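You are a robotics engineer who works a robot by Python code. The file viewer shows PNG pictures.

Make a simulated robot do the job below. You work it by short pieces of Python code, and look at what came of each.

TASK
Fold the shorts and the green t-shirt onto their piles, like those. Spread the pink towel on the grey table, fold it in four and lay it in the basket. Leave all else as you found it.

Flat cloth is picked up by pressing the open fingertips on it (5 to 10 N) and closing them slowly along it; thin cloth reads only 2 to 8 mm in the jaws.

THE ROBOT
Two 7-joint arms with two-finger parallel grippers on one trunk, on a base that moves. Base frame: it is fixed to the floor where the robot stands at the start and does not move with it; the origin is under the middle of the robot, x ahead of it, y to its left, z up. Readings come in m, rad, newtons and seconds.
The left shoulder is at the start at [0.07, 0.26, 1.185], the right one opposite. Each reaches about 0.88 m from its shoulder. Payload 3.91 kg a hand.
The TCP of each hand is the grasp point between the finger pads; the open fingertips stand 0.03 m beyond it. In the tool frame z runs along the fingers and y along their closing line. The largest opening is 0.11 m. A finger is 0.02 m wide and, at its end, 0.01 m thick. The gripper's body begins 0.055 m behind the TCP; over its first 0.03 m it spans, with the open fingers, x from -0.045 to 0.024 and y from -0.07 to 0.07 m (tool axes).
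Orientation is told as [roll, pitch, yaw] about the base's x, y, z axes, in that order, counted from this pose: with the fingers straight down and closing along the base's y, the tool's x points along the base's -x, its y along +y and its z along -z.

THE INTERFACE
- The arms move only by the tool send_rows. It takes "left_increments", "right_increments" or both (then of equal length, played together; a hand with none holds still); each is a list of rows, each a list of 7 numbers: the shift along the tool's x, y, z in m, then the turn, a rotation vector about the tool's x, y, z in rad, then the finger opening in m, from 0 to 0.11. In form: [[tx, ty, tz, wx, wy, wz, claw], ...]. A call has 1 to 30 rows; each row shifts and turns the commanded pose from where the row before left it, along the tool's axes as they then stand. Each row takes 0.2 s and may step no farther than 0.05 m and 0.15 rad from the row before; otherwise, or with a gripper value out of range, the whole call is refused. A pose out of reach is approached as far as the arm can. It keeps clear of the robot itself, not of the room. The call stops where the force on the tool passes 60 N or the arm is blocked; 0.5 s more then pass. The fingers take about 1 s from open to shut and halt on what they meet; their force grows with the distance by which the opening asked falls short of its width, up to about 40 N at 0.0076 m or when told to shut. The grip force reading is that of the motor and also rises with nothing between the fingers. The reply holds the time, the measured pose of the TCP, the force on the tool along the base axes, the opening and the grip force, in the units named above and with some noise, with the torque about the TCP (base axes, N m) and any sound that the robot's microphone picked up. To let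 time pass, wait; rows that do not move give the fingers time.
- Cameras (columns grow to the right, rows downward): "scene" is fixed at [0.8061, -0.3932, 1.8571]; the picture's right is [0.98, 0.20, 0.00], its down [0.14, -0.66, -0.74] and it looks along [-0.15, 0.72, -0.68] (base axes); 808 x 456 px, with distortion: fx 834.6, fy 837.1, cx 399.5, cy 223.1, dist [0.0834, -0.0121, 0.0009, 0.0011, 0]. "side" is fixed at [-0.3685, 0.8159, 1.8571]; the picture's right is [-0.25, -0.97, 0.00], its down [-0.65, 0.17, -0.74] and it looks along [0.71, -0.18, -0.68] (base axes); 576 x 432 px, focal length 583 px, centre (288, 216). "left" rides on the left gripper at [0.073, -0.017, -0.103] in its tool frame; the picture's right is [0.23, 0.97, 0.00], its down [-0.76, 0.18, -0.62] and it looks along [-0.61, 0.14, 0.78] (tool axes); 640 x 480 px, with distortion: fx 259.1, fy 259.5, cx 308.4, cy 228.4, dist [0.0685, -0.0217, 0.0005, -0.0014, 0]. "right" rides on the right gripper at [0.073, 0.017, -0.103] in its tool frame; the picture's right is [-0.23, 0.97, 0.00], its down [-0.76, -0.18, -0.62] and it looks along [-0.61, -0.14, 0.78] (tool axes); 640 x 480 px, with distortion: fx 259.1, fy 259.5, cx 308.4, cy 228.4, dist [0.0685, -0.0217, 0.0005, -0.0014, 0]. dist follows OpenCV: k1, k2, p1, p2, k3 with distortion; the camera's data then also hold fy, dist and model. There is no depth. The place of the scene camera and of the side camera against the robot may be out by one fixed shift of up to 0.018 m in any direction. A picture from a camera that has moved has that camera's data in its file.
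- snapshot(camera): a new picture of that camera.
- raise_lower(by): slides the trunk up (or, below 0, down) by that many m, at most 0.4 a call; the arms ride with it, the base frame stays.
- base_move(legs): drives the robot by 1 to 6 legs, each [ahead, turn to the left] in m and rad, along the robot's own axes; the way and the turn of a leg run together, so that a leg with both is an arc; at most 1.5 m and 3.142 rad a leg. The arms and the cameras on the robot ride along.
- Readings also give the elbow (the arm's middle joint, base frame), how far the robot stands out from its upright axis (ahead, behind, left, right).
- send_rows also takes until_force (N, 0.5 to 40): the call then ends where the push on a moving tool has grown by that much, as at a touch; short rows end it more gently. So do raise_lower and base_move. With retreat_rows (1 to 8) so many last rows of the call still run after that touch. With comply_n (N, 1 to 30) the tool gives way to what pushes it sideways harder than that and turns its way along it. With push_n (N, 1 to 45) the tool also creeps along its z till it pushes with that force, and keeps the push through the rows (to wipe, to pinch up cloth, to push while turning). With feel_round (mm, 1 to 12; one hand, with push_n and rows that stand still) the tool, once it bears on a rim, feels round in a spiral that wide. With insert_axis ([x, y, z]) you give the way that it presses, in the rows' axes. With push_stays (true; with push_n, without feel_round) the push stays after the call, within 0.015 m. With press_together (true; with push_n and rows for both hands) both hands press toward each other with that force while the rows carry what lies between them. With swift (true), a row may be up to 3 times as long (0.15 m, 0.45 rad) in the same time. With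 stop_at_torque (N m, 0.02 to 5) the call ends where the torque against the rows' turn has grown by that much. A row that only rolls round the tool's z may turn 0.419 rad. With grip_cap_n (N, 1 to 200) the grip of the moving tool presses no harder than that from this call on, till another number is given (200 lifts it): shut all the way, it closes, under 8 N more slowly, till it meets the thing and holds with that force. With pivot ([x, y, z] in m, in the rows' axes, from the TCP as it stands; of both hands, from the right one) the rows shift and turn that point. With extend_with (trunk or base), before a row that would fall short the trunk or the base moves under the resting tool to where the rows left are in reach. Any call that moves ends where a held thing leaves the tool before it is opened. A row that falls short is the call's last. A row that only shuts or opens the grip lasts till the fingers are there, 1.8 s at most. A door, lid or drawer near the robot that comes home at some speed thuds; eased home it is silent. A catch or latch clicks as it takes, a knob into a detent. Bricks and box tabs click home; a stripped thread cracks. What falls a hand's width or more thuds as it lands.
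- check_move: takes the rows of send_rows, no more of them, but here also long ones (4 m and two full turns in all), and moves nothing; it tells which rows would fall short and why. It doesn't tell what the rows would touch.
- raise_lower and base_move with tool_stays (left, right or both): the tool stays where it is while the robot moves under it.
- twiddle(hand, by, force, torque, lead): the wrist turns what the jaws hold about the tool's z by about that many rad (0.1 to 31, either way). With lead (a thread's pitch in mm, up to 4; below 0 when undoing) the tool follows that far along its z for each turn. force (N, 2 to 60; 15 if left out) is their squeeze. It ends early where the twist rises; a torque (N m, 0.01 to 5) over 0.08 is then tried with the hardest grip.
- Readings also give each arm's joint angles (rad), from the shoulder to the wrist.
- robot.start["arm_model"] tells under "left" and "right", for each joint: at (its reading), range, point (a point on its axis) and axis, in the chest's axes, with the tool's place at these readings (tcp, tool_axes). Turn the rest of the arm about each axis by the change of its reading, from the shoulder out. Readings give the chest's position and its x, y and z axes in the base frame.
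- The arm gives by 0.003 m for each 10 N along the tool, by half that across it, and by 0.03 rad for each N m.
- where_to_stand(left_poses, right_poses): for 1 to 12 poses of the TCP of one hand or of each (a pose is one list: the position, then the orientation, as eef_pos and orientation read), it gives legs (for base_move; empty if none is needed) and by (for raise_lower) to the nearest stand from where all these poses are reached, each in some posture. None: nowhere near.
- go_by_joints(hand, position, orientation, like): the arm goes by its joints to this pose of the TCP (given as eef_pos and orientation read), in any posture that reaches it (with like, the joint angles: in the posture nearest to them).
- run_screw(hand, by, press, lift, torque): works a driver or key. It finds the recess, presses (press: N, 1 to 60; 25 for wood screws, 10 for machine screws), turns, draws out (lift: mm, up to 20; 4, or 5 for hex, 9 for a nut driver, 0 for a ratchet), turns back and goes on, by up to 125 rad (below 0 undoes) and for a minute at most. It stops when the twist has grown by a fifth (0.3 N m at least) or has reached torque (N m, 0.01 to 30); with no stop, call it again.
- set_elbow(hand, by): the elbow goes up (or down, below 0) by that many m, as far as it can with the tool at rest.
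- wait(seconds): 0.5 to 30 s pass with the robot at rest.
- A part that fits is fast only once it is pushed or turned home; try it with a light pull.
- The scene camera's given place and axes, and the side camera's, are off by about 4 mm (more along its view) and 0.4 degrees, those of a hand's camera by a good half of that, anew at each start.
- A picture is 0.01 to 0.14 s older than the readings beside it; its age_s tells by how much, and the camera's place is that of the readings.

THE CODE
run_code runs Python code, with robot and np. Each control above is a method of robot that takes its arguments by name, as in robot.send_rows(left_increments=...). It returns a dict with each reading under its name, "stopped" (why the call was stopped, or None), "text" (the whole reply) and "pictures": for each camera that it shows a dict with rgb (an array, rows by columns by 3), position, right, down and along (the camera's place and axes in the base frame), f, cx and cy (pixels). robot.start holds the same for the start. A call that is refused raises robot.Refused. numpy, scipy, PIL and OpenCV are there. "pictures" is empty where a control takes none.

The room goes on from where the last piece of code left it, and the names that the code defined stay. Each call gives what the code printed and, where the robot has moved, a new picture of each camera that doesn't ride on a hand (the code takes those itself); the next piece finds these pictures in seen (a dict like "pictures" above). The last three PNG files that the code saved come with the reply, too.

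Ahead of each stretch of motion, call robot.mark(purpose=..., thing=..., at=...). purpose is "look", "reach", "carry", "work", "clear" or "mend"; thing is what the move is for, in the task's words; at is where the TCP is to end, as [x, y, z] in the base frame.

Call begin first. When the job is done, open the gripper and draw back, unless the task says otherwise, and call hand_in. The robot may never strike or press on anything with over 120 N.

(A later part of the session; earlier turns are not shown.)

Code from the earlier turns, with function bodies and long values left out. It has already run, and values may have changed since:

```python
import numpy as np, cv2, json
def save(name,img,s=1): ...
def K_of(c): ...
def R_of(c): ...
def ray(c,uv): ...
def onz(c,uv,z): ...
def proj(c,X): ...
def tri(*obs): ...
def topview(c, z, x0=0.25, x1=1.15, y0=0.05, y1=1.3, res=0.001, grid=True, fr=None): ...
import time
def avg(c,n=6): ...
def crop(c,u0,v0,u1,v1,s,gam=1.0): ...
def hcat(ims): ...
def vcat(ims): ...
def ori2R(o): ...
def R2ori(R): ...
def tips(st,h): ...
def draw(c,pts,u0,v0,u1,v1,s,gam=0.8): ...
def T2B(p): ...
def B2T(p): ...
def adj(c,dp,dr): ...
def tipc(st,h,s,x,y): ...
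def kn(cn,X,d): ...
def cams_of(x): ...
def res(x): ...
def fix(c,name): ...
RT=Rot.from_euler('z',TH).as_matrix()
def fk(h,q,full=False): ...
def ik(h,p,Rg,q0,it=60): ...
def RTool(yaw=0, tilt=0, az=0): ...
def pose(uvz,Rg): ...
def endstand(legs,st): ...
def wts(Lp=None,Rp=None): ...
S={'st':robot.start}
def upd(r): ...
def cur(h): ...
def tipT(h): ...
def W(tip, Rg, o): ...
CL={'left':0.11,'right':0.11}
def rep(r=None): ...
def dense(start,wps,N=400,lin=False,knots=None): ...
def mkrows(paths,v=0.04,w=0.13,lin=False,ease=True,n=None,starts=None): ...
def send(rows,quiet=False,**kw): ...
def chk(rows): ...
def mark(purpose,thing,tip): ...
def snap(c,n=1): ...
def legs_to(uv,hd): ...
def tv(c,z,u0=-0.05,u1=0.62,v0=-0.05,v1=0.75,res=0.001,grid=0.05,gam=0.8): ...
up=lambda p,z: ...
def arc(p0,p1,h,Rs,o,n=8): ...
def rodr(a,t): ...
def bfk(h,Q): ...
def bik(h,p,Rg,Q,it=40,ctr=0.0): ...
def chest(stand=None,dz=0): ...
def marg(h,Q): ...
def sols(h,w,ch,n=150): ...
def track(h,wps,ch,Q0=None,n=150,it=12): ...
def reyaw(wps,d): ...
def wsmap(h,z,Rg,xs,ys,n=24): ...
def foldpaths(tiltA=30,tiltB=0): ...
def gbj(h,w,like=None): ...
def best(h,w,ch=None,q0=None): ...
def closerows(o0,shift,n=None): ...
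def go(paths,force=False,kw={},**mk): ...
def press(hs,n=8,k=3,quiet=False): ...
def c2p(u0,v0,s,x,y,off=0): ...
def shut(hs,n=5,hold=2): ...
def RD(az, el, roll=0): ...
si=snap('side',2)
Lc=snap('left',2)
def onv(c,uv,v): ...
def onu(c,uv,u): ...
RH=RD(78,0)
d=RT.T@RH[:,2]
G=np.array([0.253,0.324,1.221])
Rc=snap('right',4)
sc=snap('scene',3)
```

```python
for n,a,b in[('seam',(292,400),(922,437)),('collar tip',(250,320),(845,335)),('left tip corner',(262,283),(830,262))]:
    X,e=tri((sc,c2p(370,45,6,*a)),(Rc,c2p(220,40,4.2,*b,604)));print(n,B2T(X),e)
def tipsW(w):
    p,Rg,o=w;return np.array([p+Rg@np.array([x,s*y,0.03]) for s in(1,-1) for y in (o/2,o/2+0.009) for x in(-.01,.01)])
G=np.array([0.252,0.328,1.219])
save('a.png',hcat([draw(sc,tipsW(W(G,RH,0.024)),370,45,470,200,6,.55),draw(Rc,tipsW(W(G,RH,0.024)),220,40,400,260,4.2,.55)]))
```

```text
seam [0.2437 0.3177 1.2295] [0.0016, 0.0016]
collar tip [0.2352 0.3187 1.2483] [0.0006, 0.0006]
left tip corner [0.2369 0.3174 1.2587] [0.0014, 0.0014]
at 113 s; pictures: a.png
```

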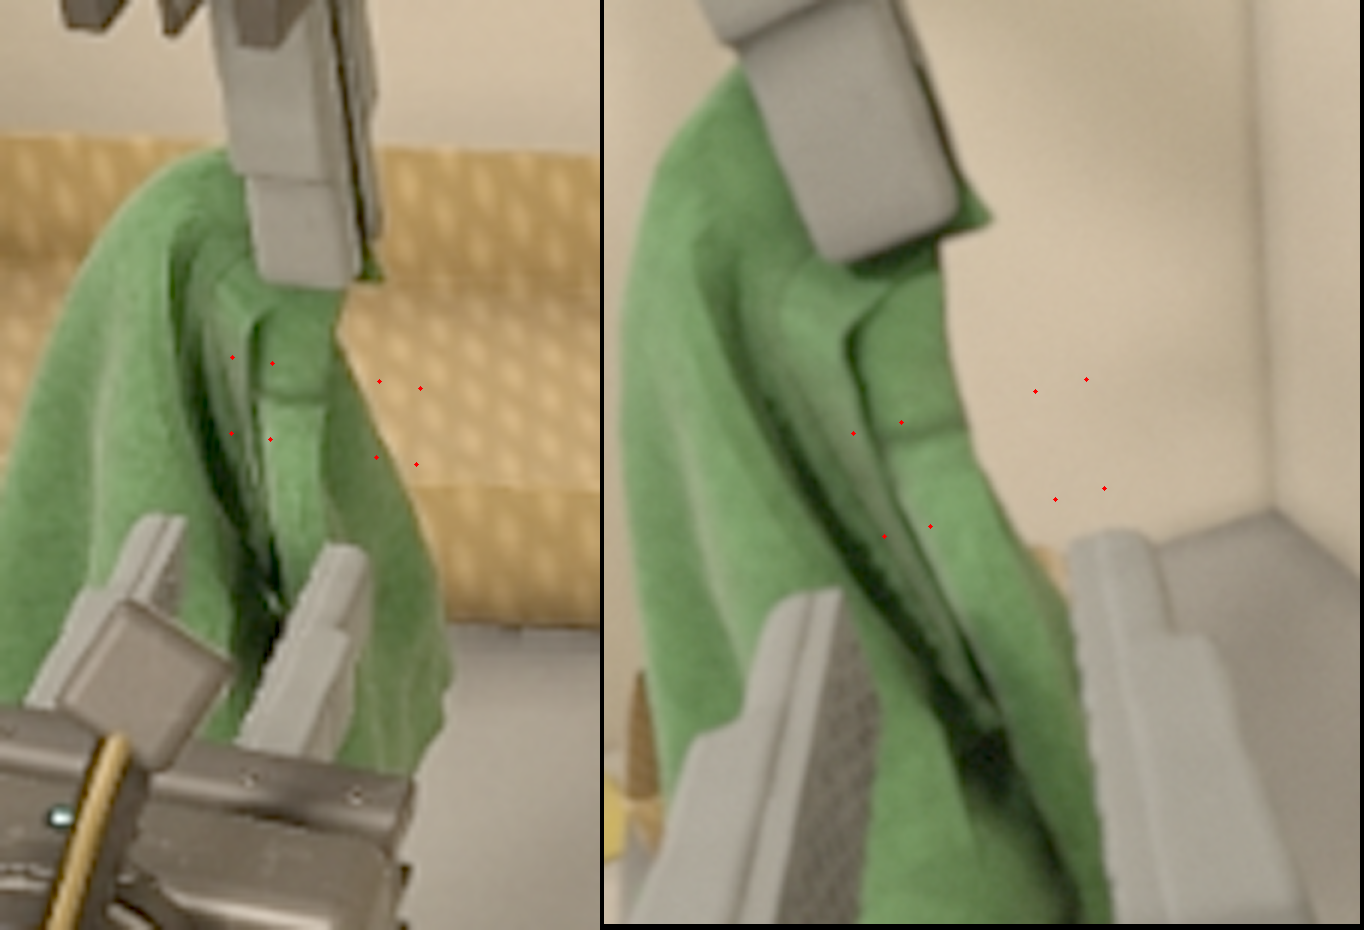

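```python
G=np.array([0.2535,0.333,1.211])
go({'right':[W(G-0.03*d,RH,0.026),W(G,RH,0.026)]},v=0.015)
R1=snap('right',2)
def shut(hs,quiet=False): return send({h:[[0,0,0,0,0,0,0.0]] for h in hs},quiet=quiet)
shut(['right'])
Rc=snap('right',3);sc=snap('scene',2)
save('a.png',hcat([crop(R1,230,80,400,280,3.5,.55),crop(Rc,230,80,400,280,3.5,.55),crop(sc,370,45,470,200,4.5,.55)]))
```

```text
check(6 rows,/1): every row is in reach
t 114.9 stopped None base [-0.2693  0.1975] -9.2 chest z 1.3013
  left tip [0.2504 0.3299 1.2592] ori [  2.5  -7.5 -18. ] F [-0.3, -0.2, -0.3] open 0.0039 grip 27.1 elb [0.09 0.55 1.56] q [ 2.46  0.47 -2.04  1.92 -1.28  0.58  2.79]
  right tip [0.2528 0.334  1.2111] ori [160.1  89.6  58.4] F [0.3, 0.2, 0.3] open 0.0254 grip 0.1 elb [ 0.12 -0.18  1.23] q [ 1.38  0.21 -1.62  1.72  0.07  0.01 -1.77]
  # right joints allow a turn about the tool's z of: [5.236, -1.571]
t 116.1 stopped None base [-0.2693  0.1975] -9.2 chest z 1.3013
  left tip [0.2505 0.3296 1.2592] ori [  2.5  -7.6 -18. ] F [0.0, -0.4, -0.4] open 0.0039 grip 27.3 elb [0.09 0.55 1.56] q [ 2.46  0.47 -2.04  1.92 -1.28  0.58  2.79]
  right tip [0.2532 0.3337 1.211 ] ori [162.8  89.6  61. ] F [0.1, 0.4, 0.3] open 0.0023 grip 40.0 elb [ 0.12 -0.18  1.23] q [ 1.38  0.21 -1.62  1.72  0.07  0.01 -1.77]
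  # right joints allow a turn about the tool's z of: [5.236, -1.571]
at 117 s; pictures: scene, side, a.png
```

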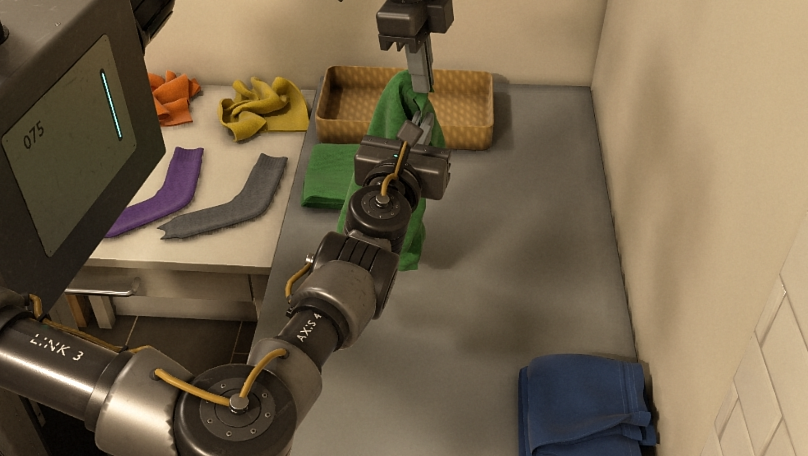

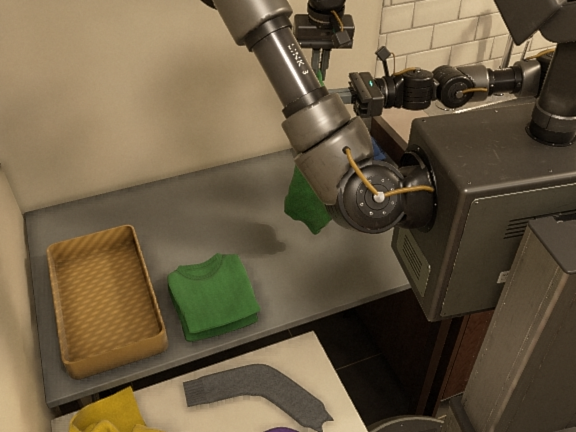

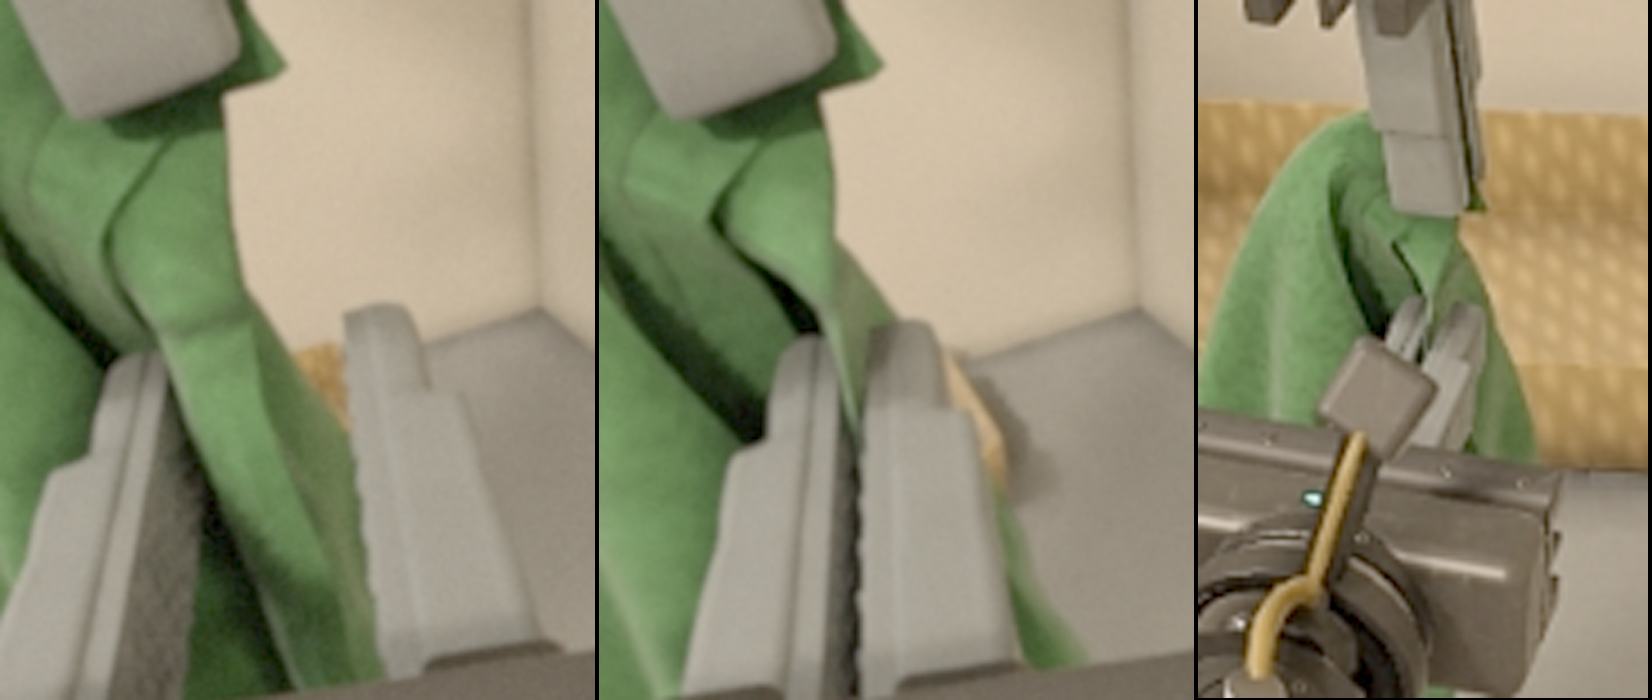

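```python
mark('clear','green t-shirt',(0.24,0.37,1.32))
CL['left']=0.004
go({'left':[W((0.25,0.335,1.265),RTool(342,8,0),0.03),W((0.25,0.35,1.31),RTool(335,10,0),0.04)]},v=0.025)
mark('reach','green t-shirt',(0.24,0.40,1.10))
paths={'left':[W((0.24,0.44,1.30),RTool(270,18,-20),0.05),W((0.23,0.47,1.20),RTool(190,35,-60),0.05),W((0.225,0.44,1.13),RTool(130,62,-80),0.06),W((0.22,0.40,1.12),RD(-85,0),0.06)],
       'right':[W((0.25,0.26,1.24),RD(78,-12),0),W((0.25,0.19,1.29),RD(78,-30),0),W((0.25,0.165,1.32),RD(78,-42),0),W((0.25,0.16,1.33),RD(78,-45),0)]}
print(R2ori(RD(-85,0)),R2ori(RTool(95,90,-85)))
go(paths,w=0.145)
time.sleep(2)
Rc=snap('right',2);sc=snap('scene',2);si=snap('side',2);Lc=snap('left',2)
save('a.png',hcat([crop(Lc,170,0,470,260,2.8,.6),crop(Rc,170,50,470,310,2.8,.6)]))
```

```text
check(4 rows,/1): every row is in reach
t 118.7 stopped None base [-0.2692  0.1975] -9.2 chest z 1.3018
  left tip [0.2501 0.3494 1.3104] ori [  4.2  -8.5 -25.4] F [-0.2, -0.1, 0.1] open 0.0386 grip 0.1 elb [0.05 0.55 1.6 ] q [ 2.61  0.46 -2.14  1.86 -1.26  0.69  2.57]
  right tip [0.2535 0.3335 1.2106] ori [163.1  89.7  61.3] F [0.4, -0.3, 0.2] open 0.0023 grip 40.2 elb [ 0.11 -0.18  1.23] q [ 1.38  0.21 -1.62  1.72  0.07  0.01 -1.77]
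  # left joints allow a turn about the tool's z of: [5.585, -0.349]
solution.py:74: UserWarning: Gimbal lock detected. Setting third angle to zero since it is not possible to uniquely determine all angles.
[-1.7942  1.5708  0.    ] [-1.7942  1.5708  0.    ]
check(32 rows,/2): every row is in reach
t 126.4 stopped None base [-0.2693  0.1975] -9.2 chest z 1.3013
  left tip [0.2195 0.4005 1.1198] ori [-101.8   89.5   -6.8] F [-0.3, -0.1, 0.5] open 0.0605 grip 0.0 elb [-0.    0.79  1.28] q [ 1.5   1.37 -2.16  1.94  0.37  0.79 -1.92]
  right tip [0.2496 0.1601 1.3304] ori [   0.    45.  -102.2] F [0.0, 0.0, -0.2] open 0.0023 grip 40.3 elb [ 0.04 -0.23  1.5 ] q [ 2.15  0.38 -1.69  1.67 -0.7   0.56 -1.33]
  # left joints allow a turn about the tool's z of: [1.047, -4.887]
  # right joints allow a turn about the tool's z of: [4.538, -1.92]
at 127 s; pictures: scene, side, a.png
```

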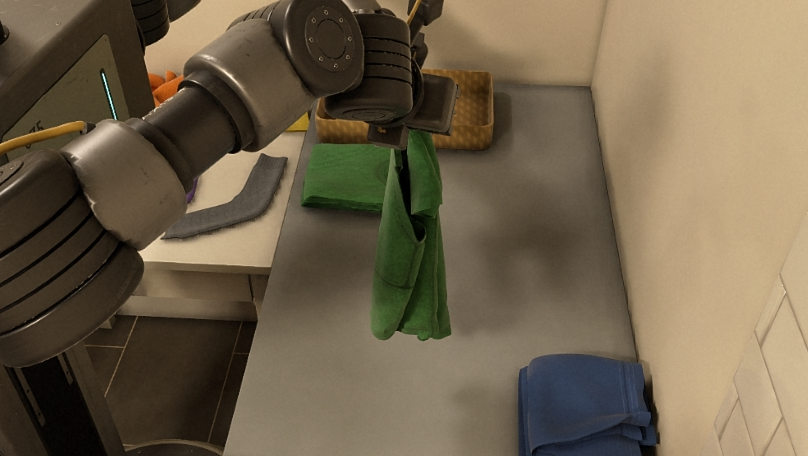

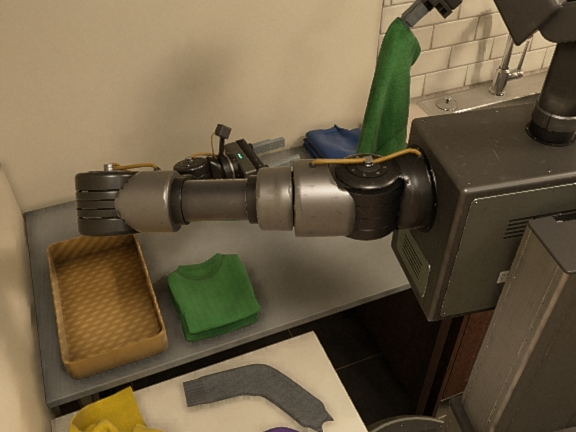

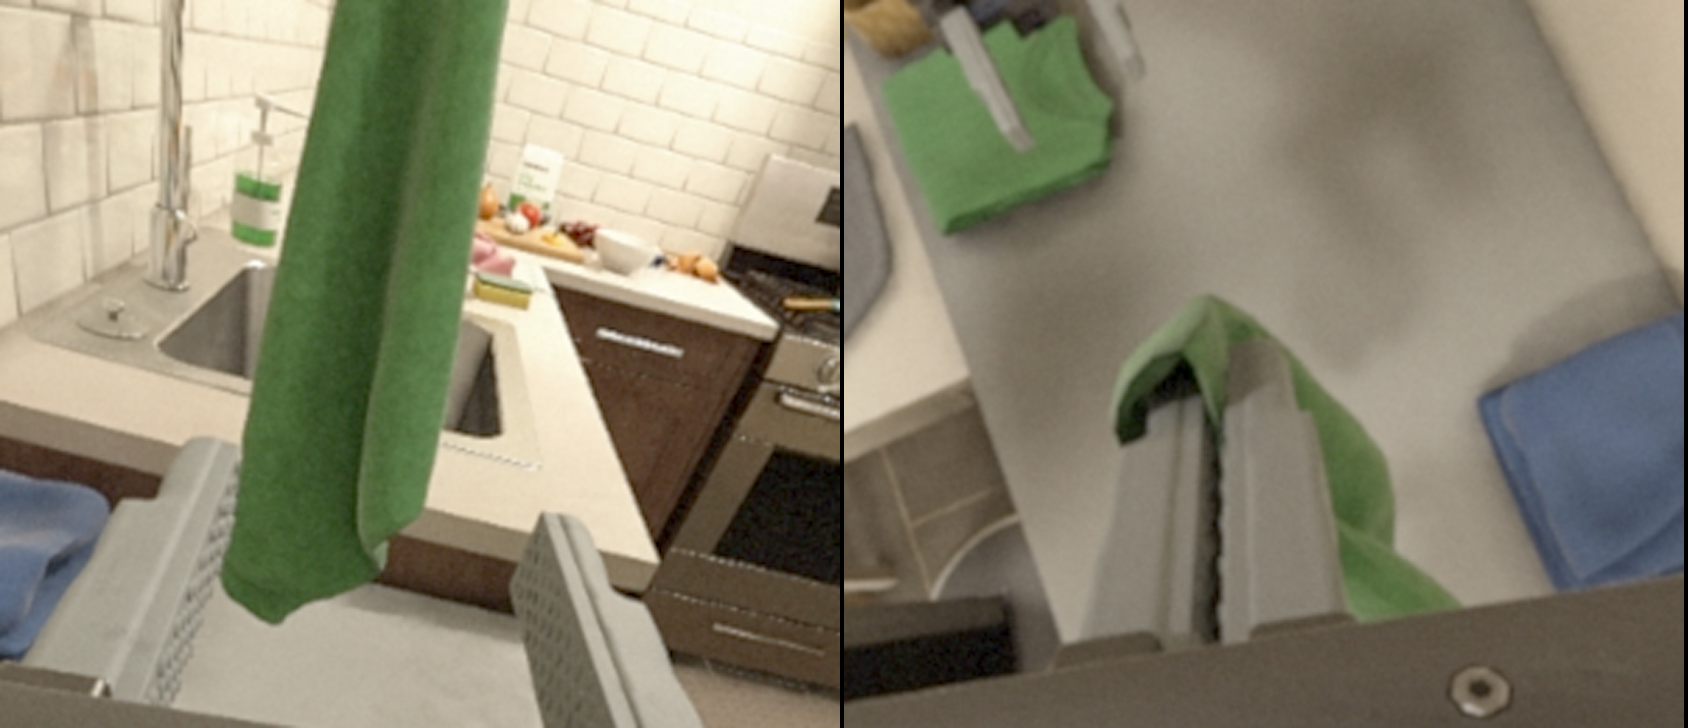

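```python
sc=snap('scene',6);si=snap('side',4);Lc=snap('left',4);LPINK2=Lc
save('a.png',hcat([crop(sc,355,120,470,350,4.6,.55),crop(si,340,0,440,170,6,.55)]))
```

```text
at 127 s; pictures: a.png
```

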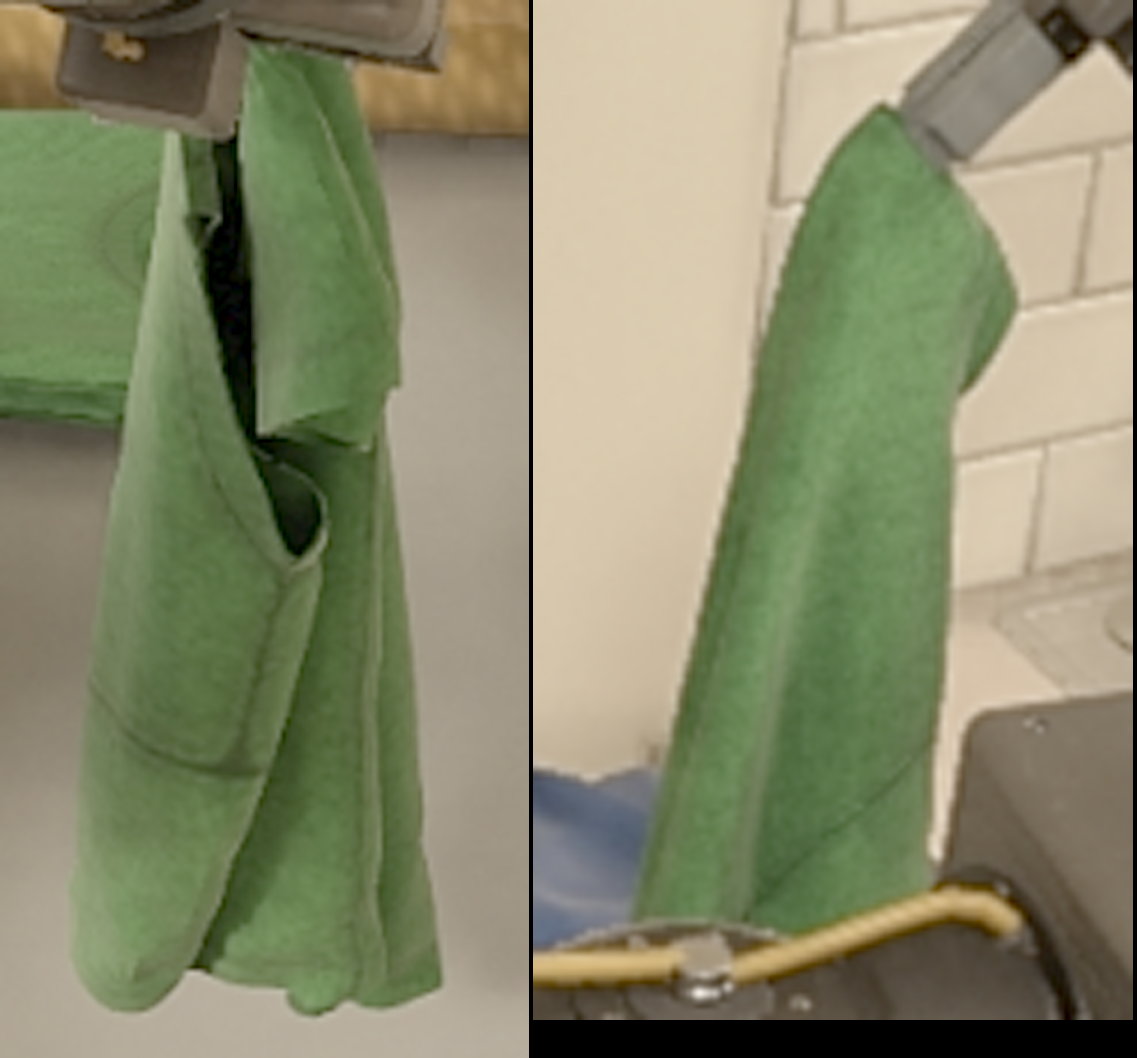

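```python
mark('reach','green t-shirt',(0.29,0.22,1.06))
paths={'right':[W((0.25,0.17,1.315),RTool(300,22,70),0),W((0.245,0.175,1.305),RTool(352,8,30),0)],
       'left':[W((0.25,0.38,1.10),RD(-90,0),0.05),W((0.28,0.35,1.08),RD(-97,0),0.045)]}
go(paths,w=0.11)
time.sleep(2.5)
sc=snap('scene',3);si=snap('side',3);Lc=snap('left',3)
save('a.png',hcat([crop(Lc,200,0,440,260,3.4,.6),crop(sc,350,120,480,370,3.6,.55),crop(si,320,20,420,190,5,.55)]))
```

```text
check(18 rows,/1): every row is in reach
t 131.1 stopped None base [-0.2693  0.1975] -9.2 chest z 1.3013
  left tip [0.2805 0.3494 1.0797] ori [ 159.3   89.6 -117.9] F [-0.4, -0.2, 0.5] open 0.0445 grip 0.0 elb [0.09 0.71 1.24] q [ 1.33  1.03 -2.03  1.55  0.51  1.02 -1.76]
  right tip [0.2451 0.1752 1.3053] ori [ 4.9 -6.3 -8.1] F [-0.1, 0.2, -0.5] open 0.0023 grip 40.5 elb [-0.02 -0.01  1.6 ] q [ 2.59 -0.21 -2.29  1.39 -0.58  1.01 -2.87]
  # left joints allow a turn about the tool's z of: [1.571, -5.76]
  # right joints allow a turn about the tool's z of: [6.283, -0.349]
at 132 s; pictures: scene, side, a.png
```

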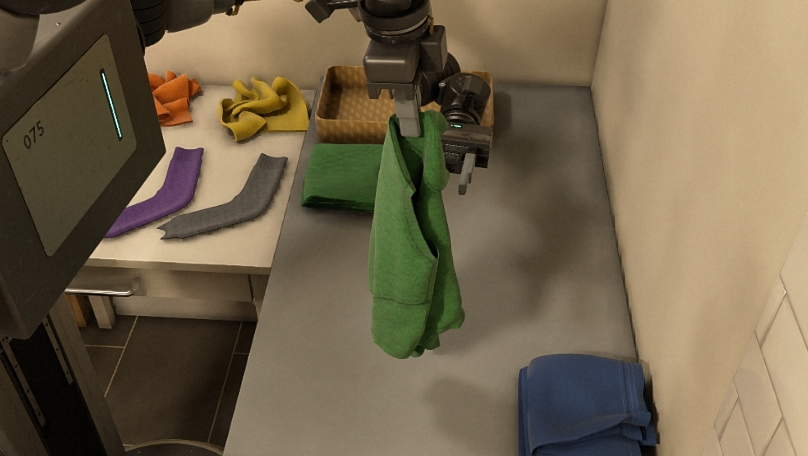

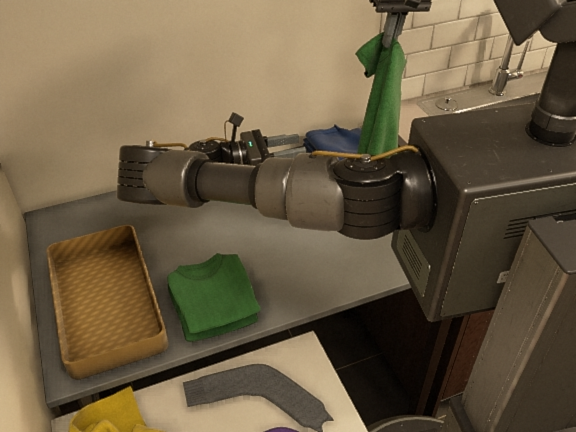

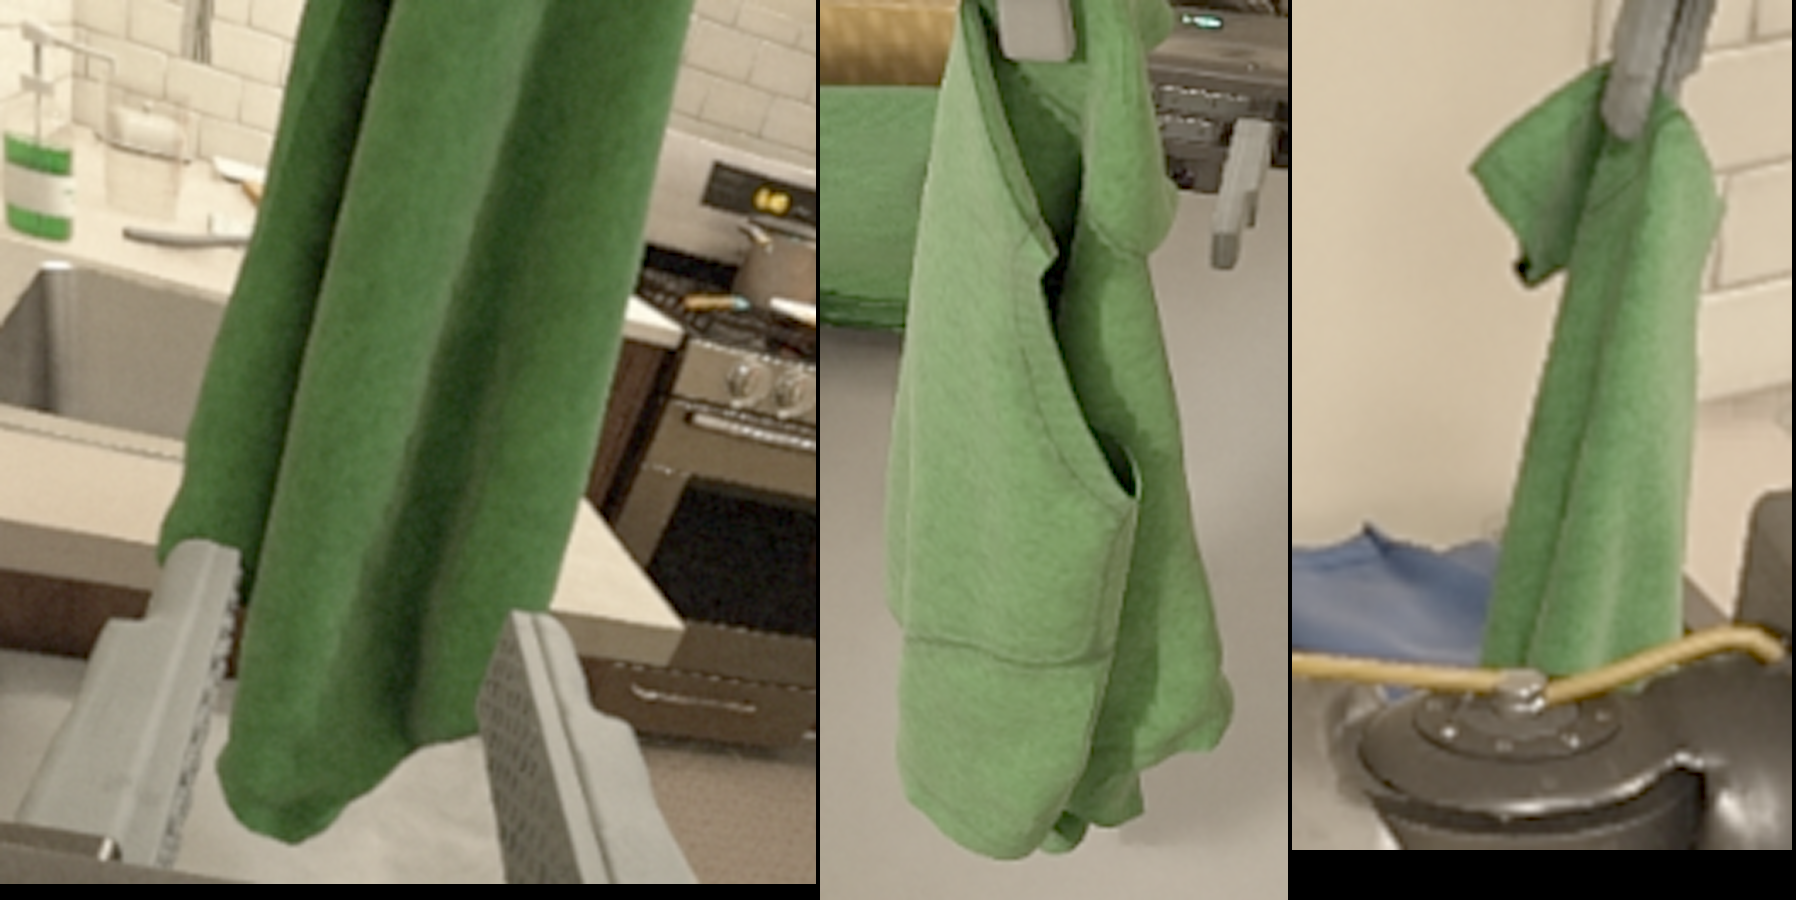

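```python
q0=S['st']['left_joint angles']
for az in(-30,-45,-60,-75,-90,-110,-130):
  for el in(-25,0):
    Rg=RD(az,el);d=RT.T@Rg[:,2];out=[]
    for c in[(0.245,0.175),(0.30,0.175)]:
        a=np.radians(az+105);tip=np.array([c[0]+0.06*np.cos(a),c[1]+0.06*np.sin(a),1.04])
        t=track('left',[W(tip-d*k,Rg,0) for k in(0.10,0.05,0)],chest(),q0,it=40)
        out.append(None if t is None else (round(float(t[0]),2),t[1][-1].round(1)))
    print(az,el,out)
```

```text
-30 -25 [(-0.1, array([ 0.3,  0.5, -0.7,  2.4, -0. , -1.2, -2.5])), (-0.03, array([ 1.1,  0.8, -1.7,  2.2,  0.2, -1.1, -1.8]))]
-30 0 [(-0.05, array([ 0.3,  0.6, -1.2,  2.2,  0.8, -0.5, -3. ])), (0.04, array([ 0.6,  0.7, -1.5,  2.1,  1. , -0.5, -2.7]))]
-45 -25 [(-0.03, array([ 1.3,  0.9, -2. ,  2.3,  0.2, -0.8, -1.8])), (0.11, array([ 1.4,  0.8, -2. ,  2.1,  0.1, -0.7, -1.7]))]
-45 0 [(0.18, array([ 0.9,  0.8, -1.8,  2.1,  0.9, -0.4, -2.5])), (0.32, array([ 1. ,  0.8, -1.8,  2. ,  0.8, -0.3, -2.3]))]
-60 -25 [(0.16, array([ 1.4,  0.9, -2. ,  2.1,  0.1, -0.4, -1.8])), (0.34, array([ 1.5,  0.8, -2. ,  2. ,  0. , -0.3, -1.7]))]
-60 0 [(0.39, array([ 1. ,  0.9, -1.9,  2. ,  0.6, -0.1, -2.2])), (0.55, array([ 1.1,  0.8, -1.9,  1.8,  0.6, -0. , -2. ]))]
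-75 -25 [(0.43, array([ 1.5,  0.9, -2. ,  2. , -0. , -0. , -1.8])), (0.46, array([ 1.5,  0.8, -2. ,  1.7, -0. ,  0.1, -1.8]))]
-75 0 [(0.54, array([ 1.2,  0.8, -1.9,  1.8,  0.5,  0.3, -2. ])), (0.6, array([ 1.2,  0.8, -1.9,  1.6,  0.5,  0.4, -1.9]))]
-90 -25 [(0.43, array([ 1.5,  0.8, -2. ,  1.7, -0.1,  0.4, -1.9])), (0.44, array([ 1.5,  0.7, -2. ,  1.5, -0.1,  0.5, -1.9]))]
-90 0 [(0.58, array([ 1.2,  0.7, -1.9,  1.6,  0.4,  0.6, -1.9])), (0.67, array([ 1.2,  0.7, -1.9,  1.3,  0.5,  0.7, -1.8]))]
-110 -25 [(0.39, array([ 1.6,  0.6, -2. ,  1.4, -0.1,  0.8, -2. ])), (0.4, array([ 1.5,  0.5, -2.1,  1.1, -0. ,  1. , -1.9]))]
-110 0 [(0.61, array([ 1.2,  0.5, -2. ,  1.2,  0.5,  1.1, -1.7])), (0.32, array([ 1.2,  0.4, -1.8,  0.8,  0.4,  1.3, -1.7]))]
-130 -25 [(0.35, array([ 1.6,  0.3, -2.2,  1.1,  0. ,  1.3, -2. ])), (-0.02, array([ 1.5,  0.2, -2.2,  0.6,  0. ,  1.6, -2. ]))]
-130 0 [(-0.04, array([ 1.2,  0.3, -1.8,  0.7,  0. ,  1.6, -2. ])), (-0.07, array([ 1.2, -0. , -1.8,  0. ,  0. ,  2. , -2. ]))]
at 132 s; pictures: none, as the robot has not moved
```

```python
wt=np.r_[0.3,0.7,np.ones(14),0.7,0.3];wt=wt/wt.sum()*np.radians(275)
rows={'right':[[0,0,0,0,0,float(a),0.0] for a in wt]}
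chk(rows);send(rows)
time.sleep(2.7)
sc=snap('scene',3);si=snap('side',3);Lc=snap('left',3)
save('a.png',hcat([crop(Lc,200,0,440,260,3.4,.6),crop(sc,360,120,490,370,3.6,.55),crop(si,320,20,420,190,5,.55)]))
```

```text
check(18 rows,/1): every row is in reach
t 136.2 stopped None base [-0.2693  0.1975] -9.2 chest z 1.3017
  left tip [0.2805 0.3495 1.0797] ori [ 160.8   89.6 -116.3] F [-0.3, -0.3, 0.4] open 0.0445 grip 0.0 elb [0.09 0.71 1.24] q [ 1.33  1.03 -2.03  1.54  0.51  1.02 -1.76]
  right tip [0.2449 0.1749 1.3053] ori [-5.6 -5.5 77.4] F [-0.3, -0.2, -0.4] open 0.0023 grip 40.4 elb [ 0.03 -0.02  1.56] q [ 2.4  -0.17 -1.91  1.24 -1.26  0.83  1.52]
  # right joints allow a turn about the tool's z of: [1.571, -5.236]
at 140 s; pictures: scene, side, a.png
```

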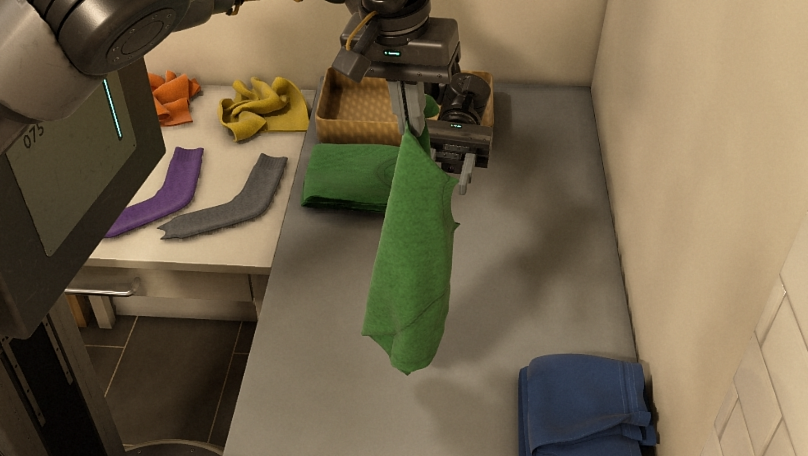

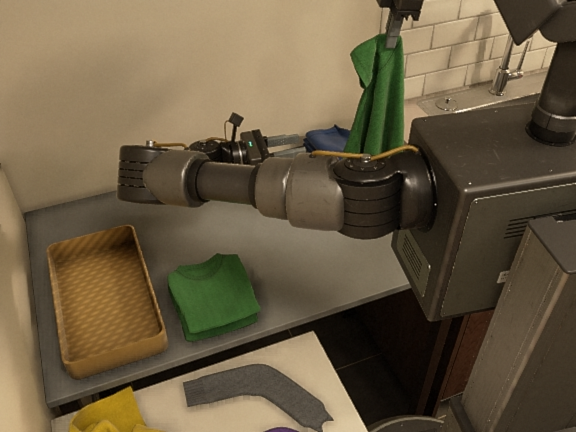

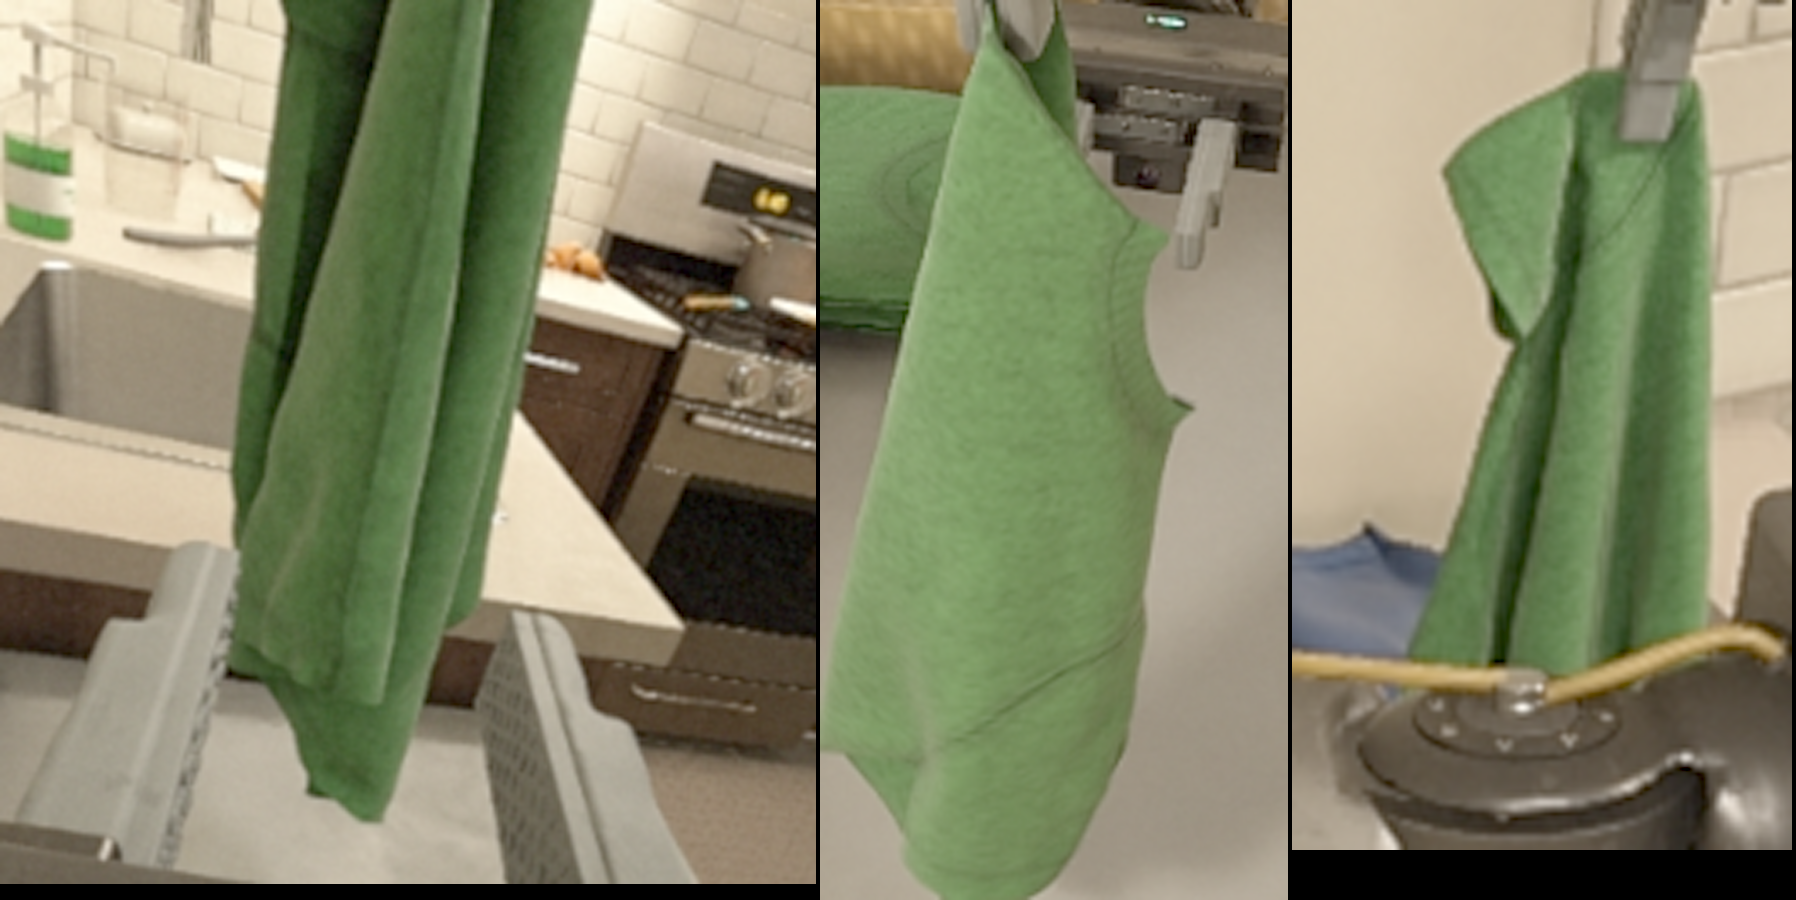

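```python
for a,b in[((1143,620),(255,345)),((1192,408),(283,8))]:
    X,e=tri((sc,c2p(360,120,3.6,*a,820)),(Lc,c2p(200,0,3.4,*b)));print(B2T(X),e)
go({'right':[W((0.245,0.175,1.305),RTool(125,8,30),0)],'left':[W((0.30,0.33,1.05),RD(-97,0),0.04)]},w=0.1)
time.sleep(2.7)
sc=snap('scene',3);si=snap('side',3);Lc=snap('left',3)
save('a.png',hcat([crop(Lc,200,0,440,260,3.4,.6),crop(sc,360,120,490,370,3.6,.55),crop(si,320,20,420,190,5,.55)]))
```

```text
[0.2949 0.1505 1.0724] [0.0011, 0.0011]
[0.3038 0.1713 1.1561] [0.0048, 0.0048]
check(10 rows,/1): every row is in reach
t 142.3 stopped None base [-0.2693  0.1975] -9.2 chest z 1.3013
  left tip [0.2997 0.3299 1.0503] ori [ 90.9  89.7 173.8] F [-0.4, -0.1, 0.5] open 0.0413 grip 0.1 elb [0.11 0.69 1.21] q [ 1.25  0.94 -1.98  1.42  0.53  1.04 -1.75]
  right tip [0.245  0.1746 1.3054] ori [ -8.1   0.8 124.9] F [0.3, 0.1, -0.3] open 0.0023 grip 39.9 elb [ 0.01 -0.02  1.58] q [ 2.48 -0.18 -2.06  1.32 -1.01  0.92  0.84]
  # left joints allow a turn about the tool's z of: [1.571, -5.76]
  # right joints allow a turn about the tool's z of: [2.269, -4.363]
at 144 s; pictures: scene, side, a.png
```

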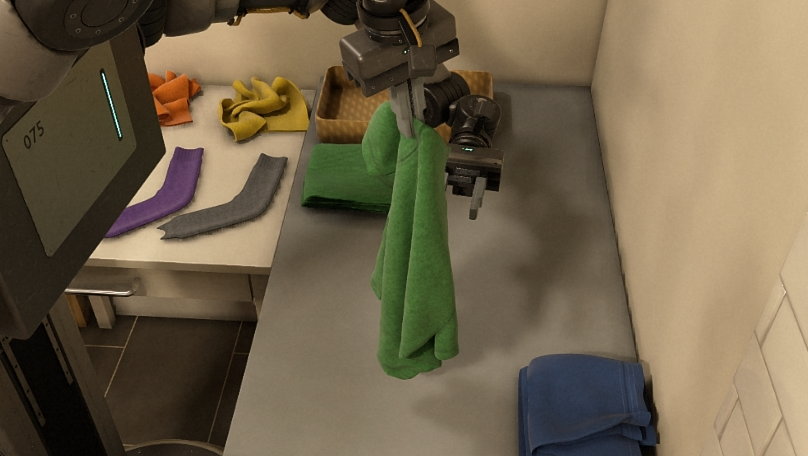

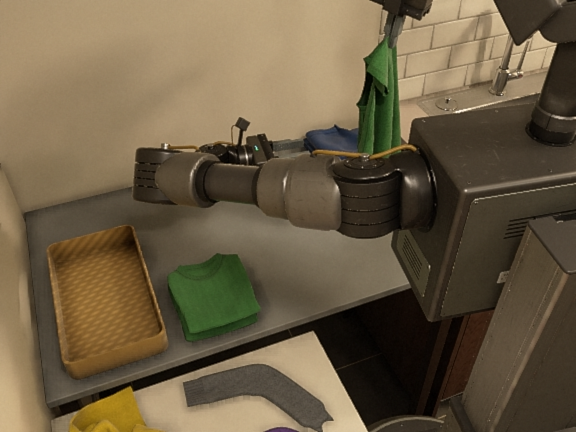

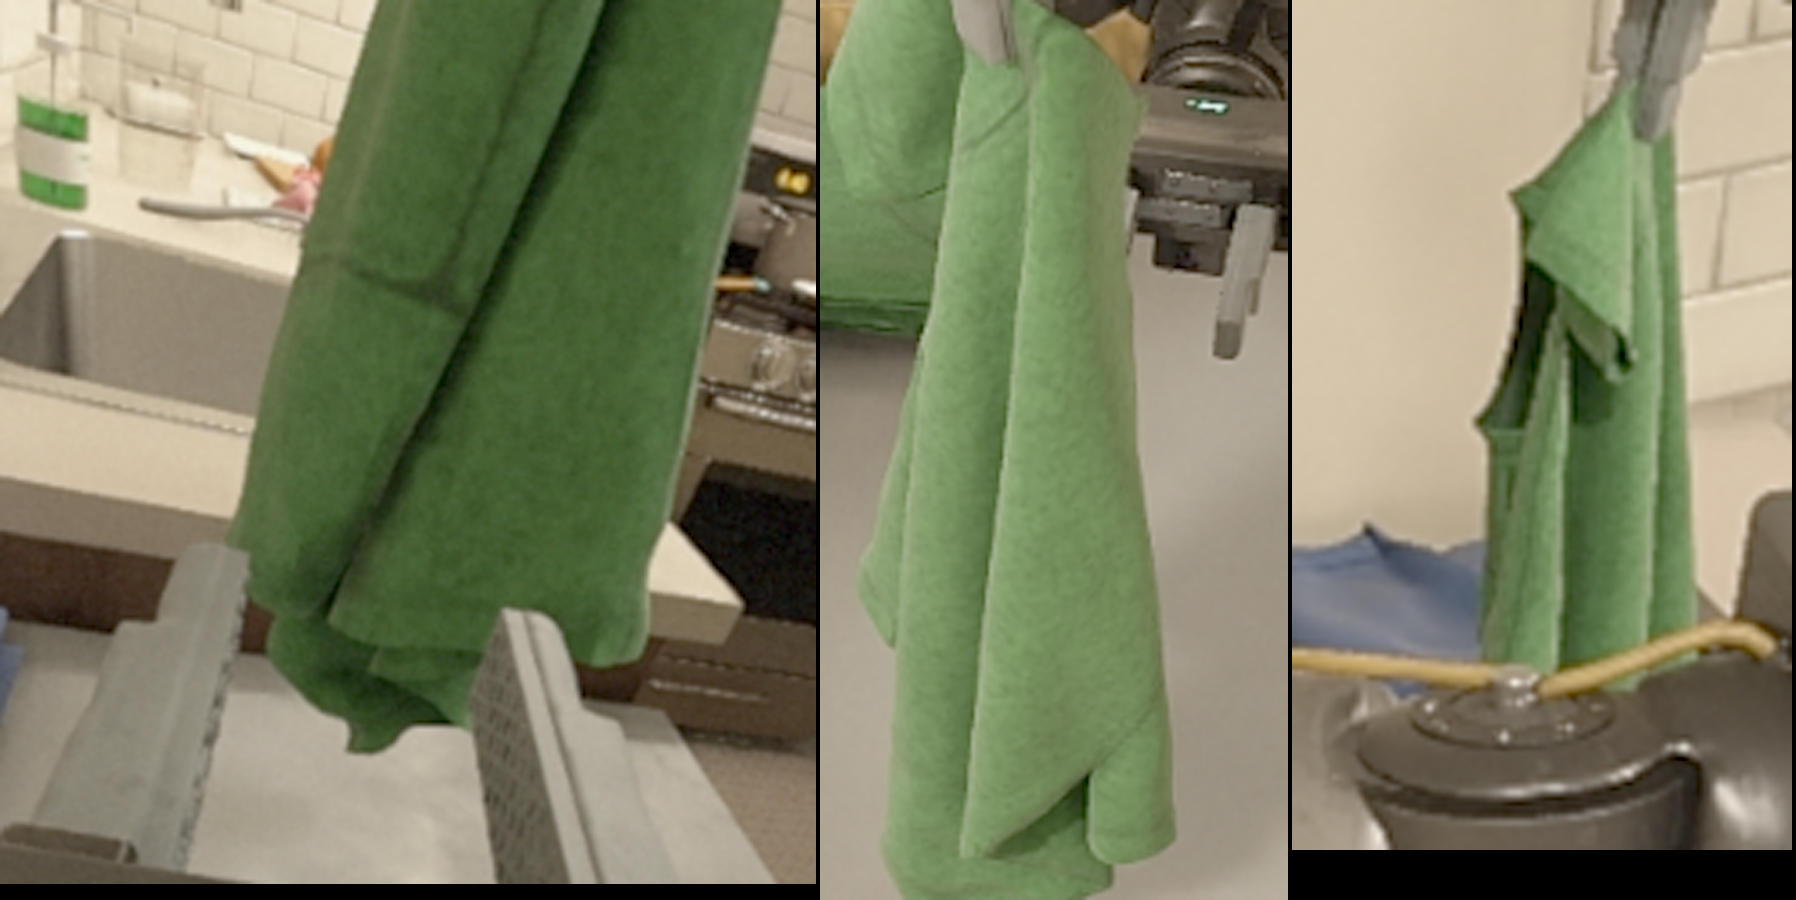

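```python
ims=[]
for i in range(4):
    r=robot.snapshot(camera='left');print(r.get('time'),r['pictures']['left']['age_s']);ims.append(crop(r['pictures']['left'],230,0,440,240,1.9,.5));time.sleep(0.7)
save('a.png',hcat(ims))
sc=snap('scene',3);si=snap('side',3);Lc=snap('left',5)
save('b.png',hcat([crop(Lc,240,0,440,240,3.8,.5),crop(si,340,30,420,170,6.5,.5)]))
```

```text
None 0.04
None 0.04
None 0.04
None 0.04
at 144 s; pictures: a.png, b.png
```

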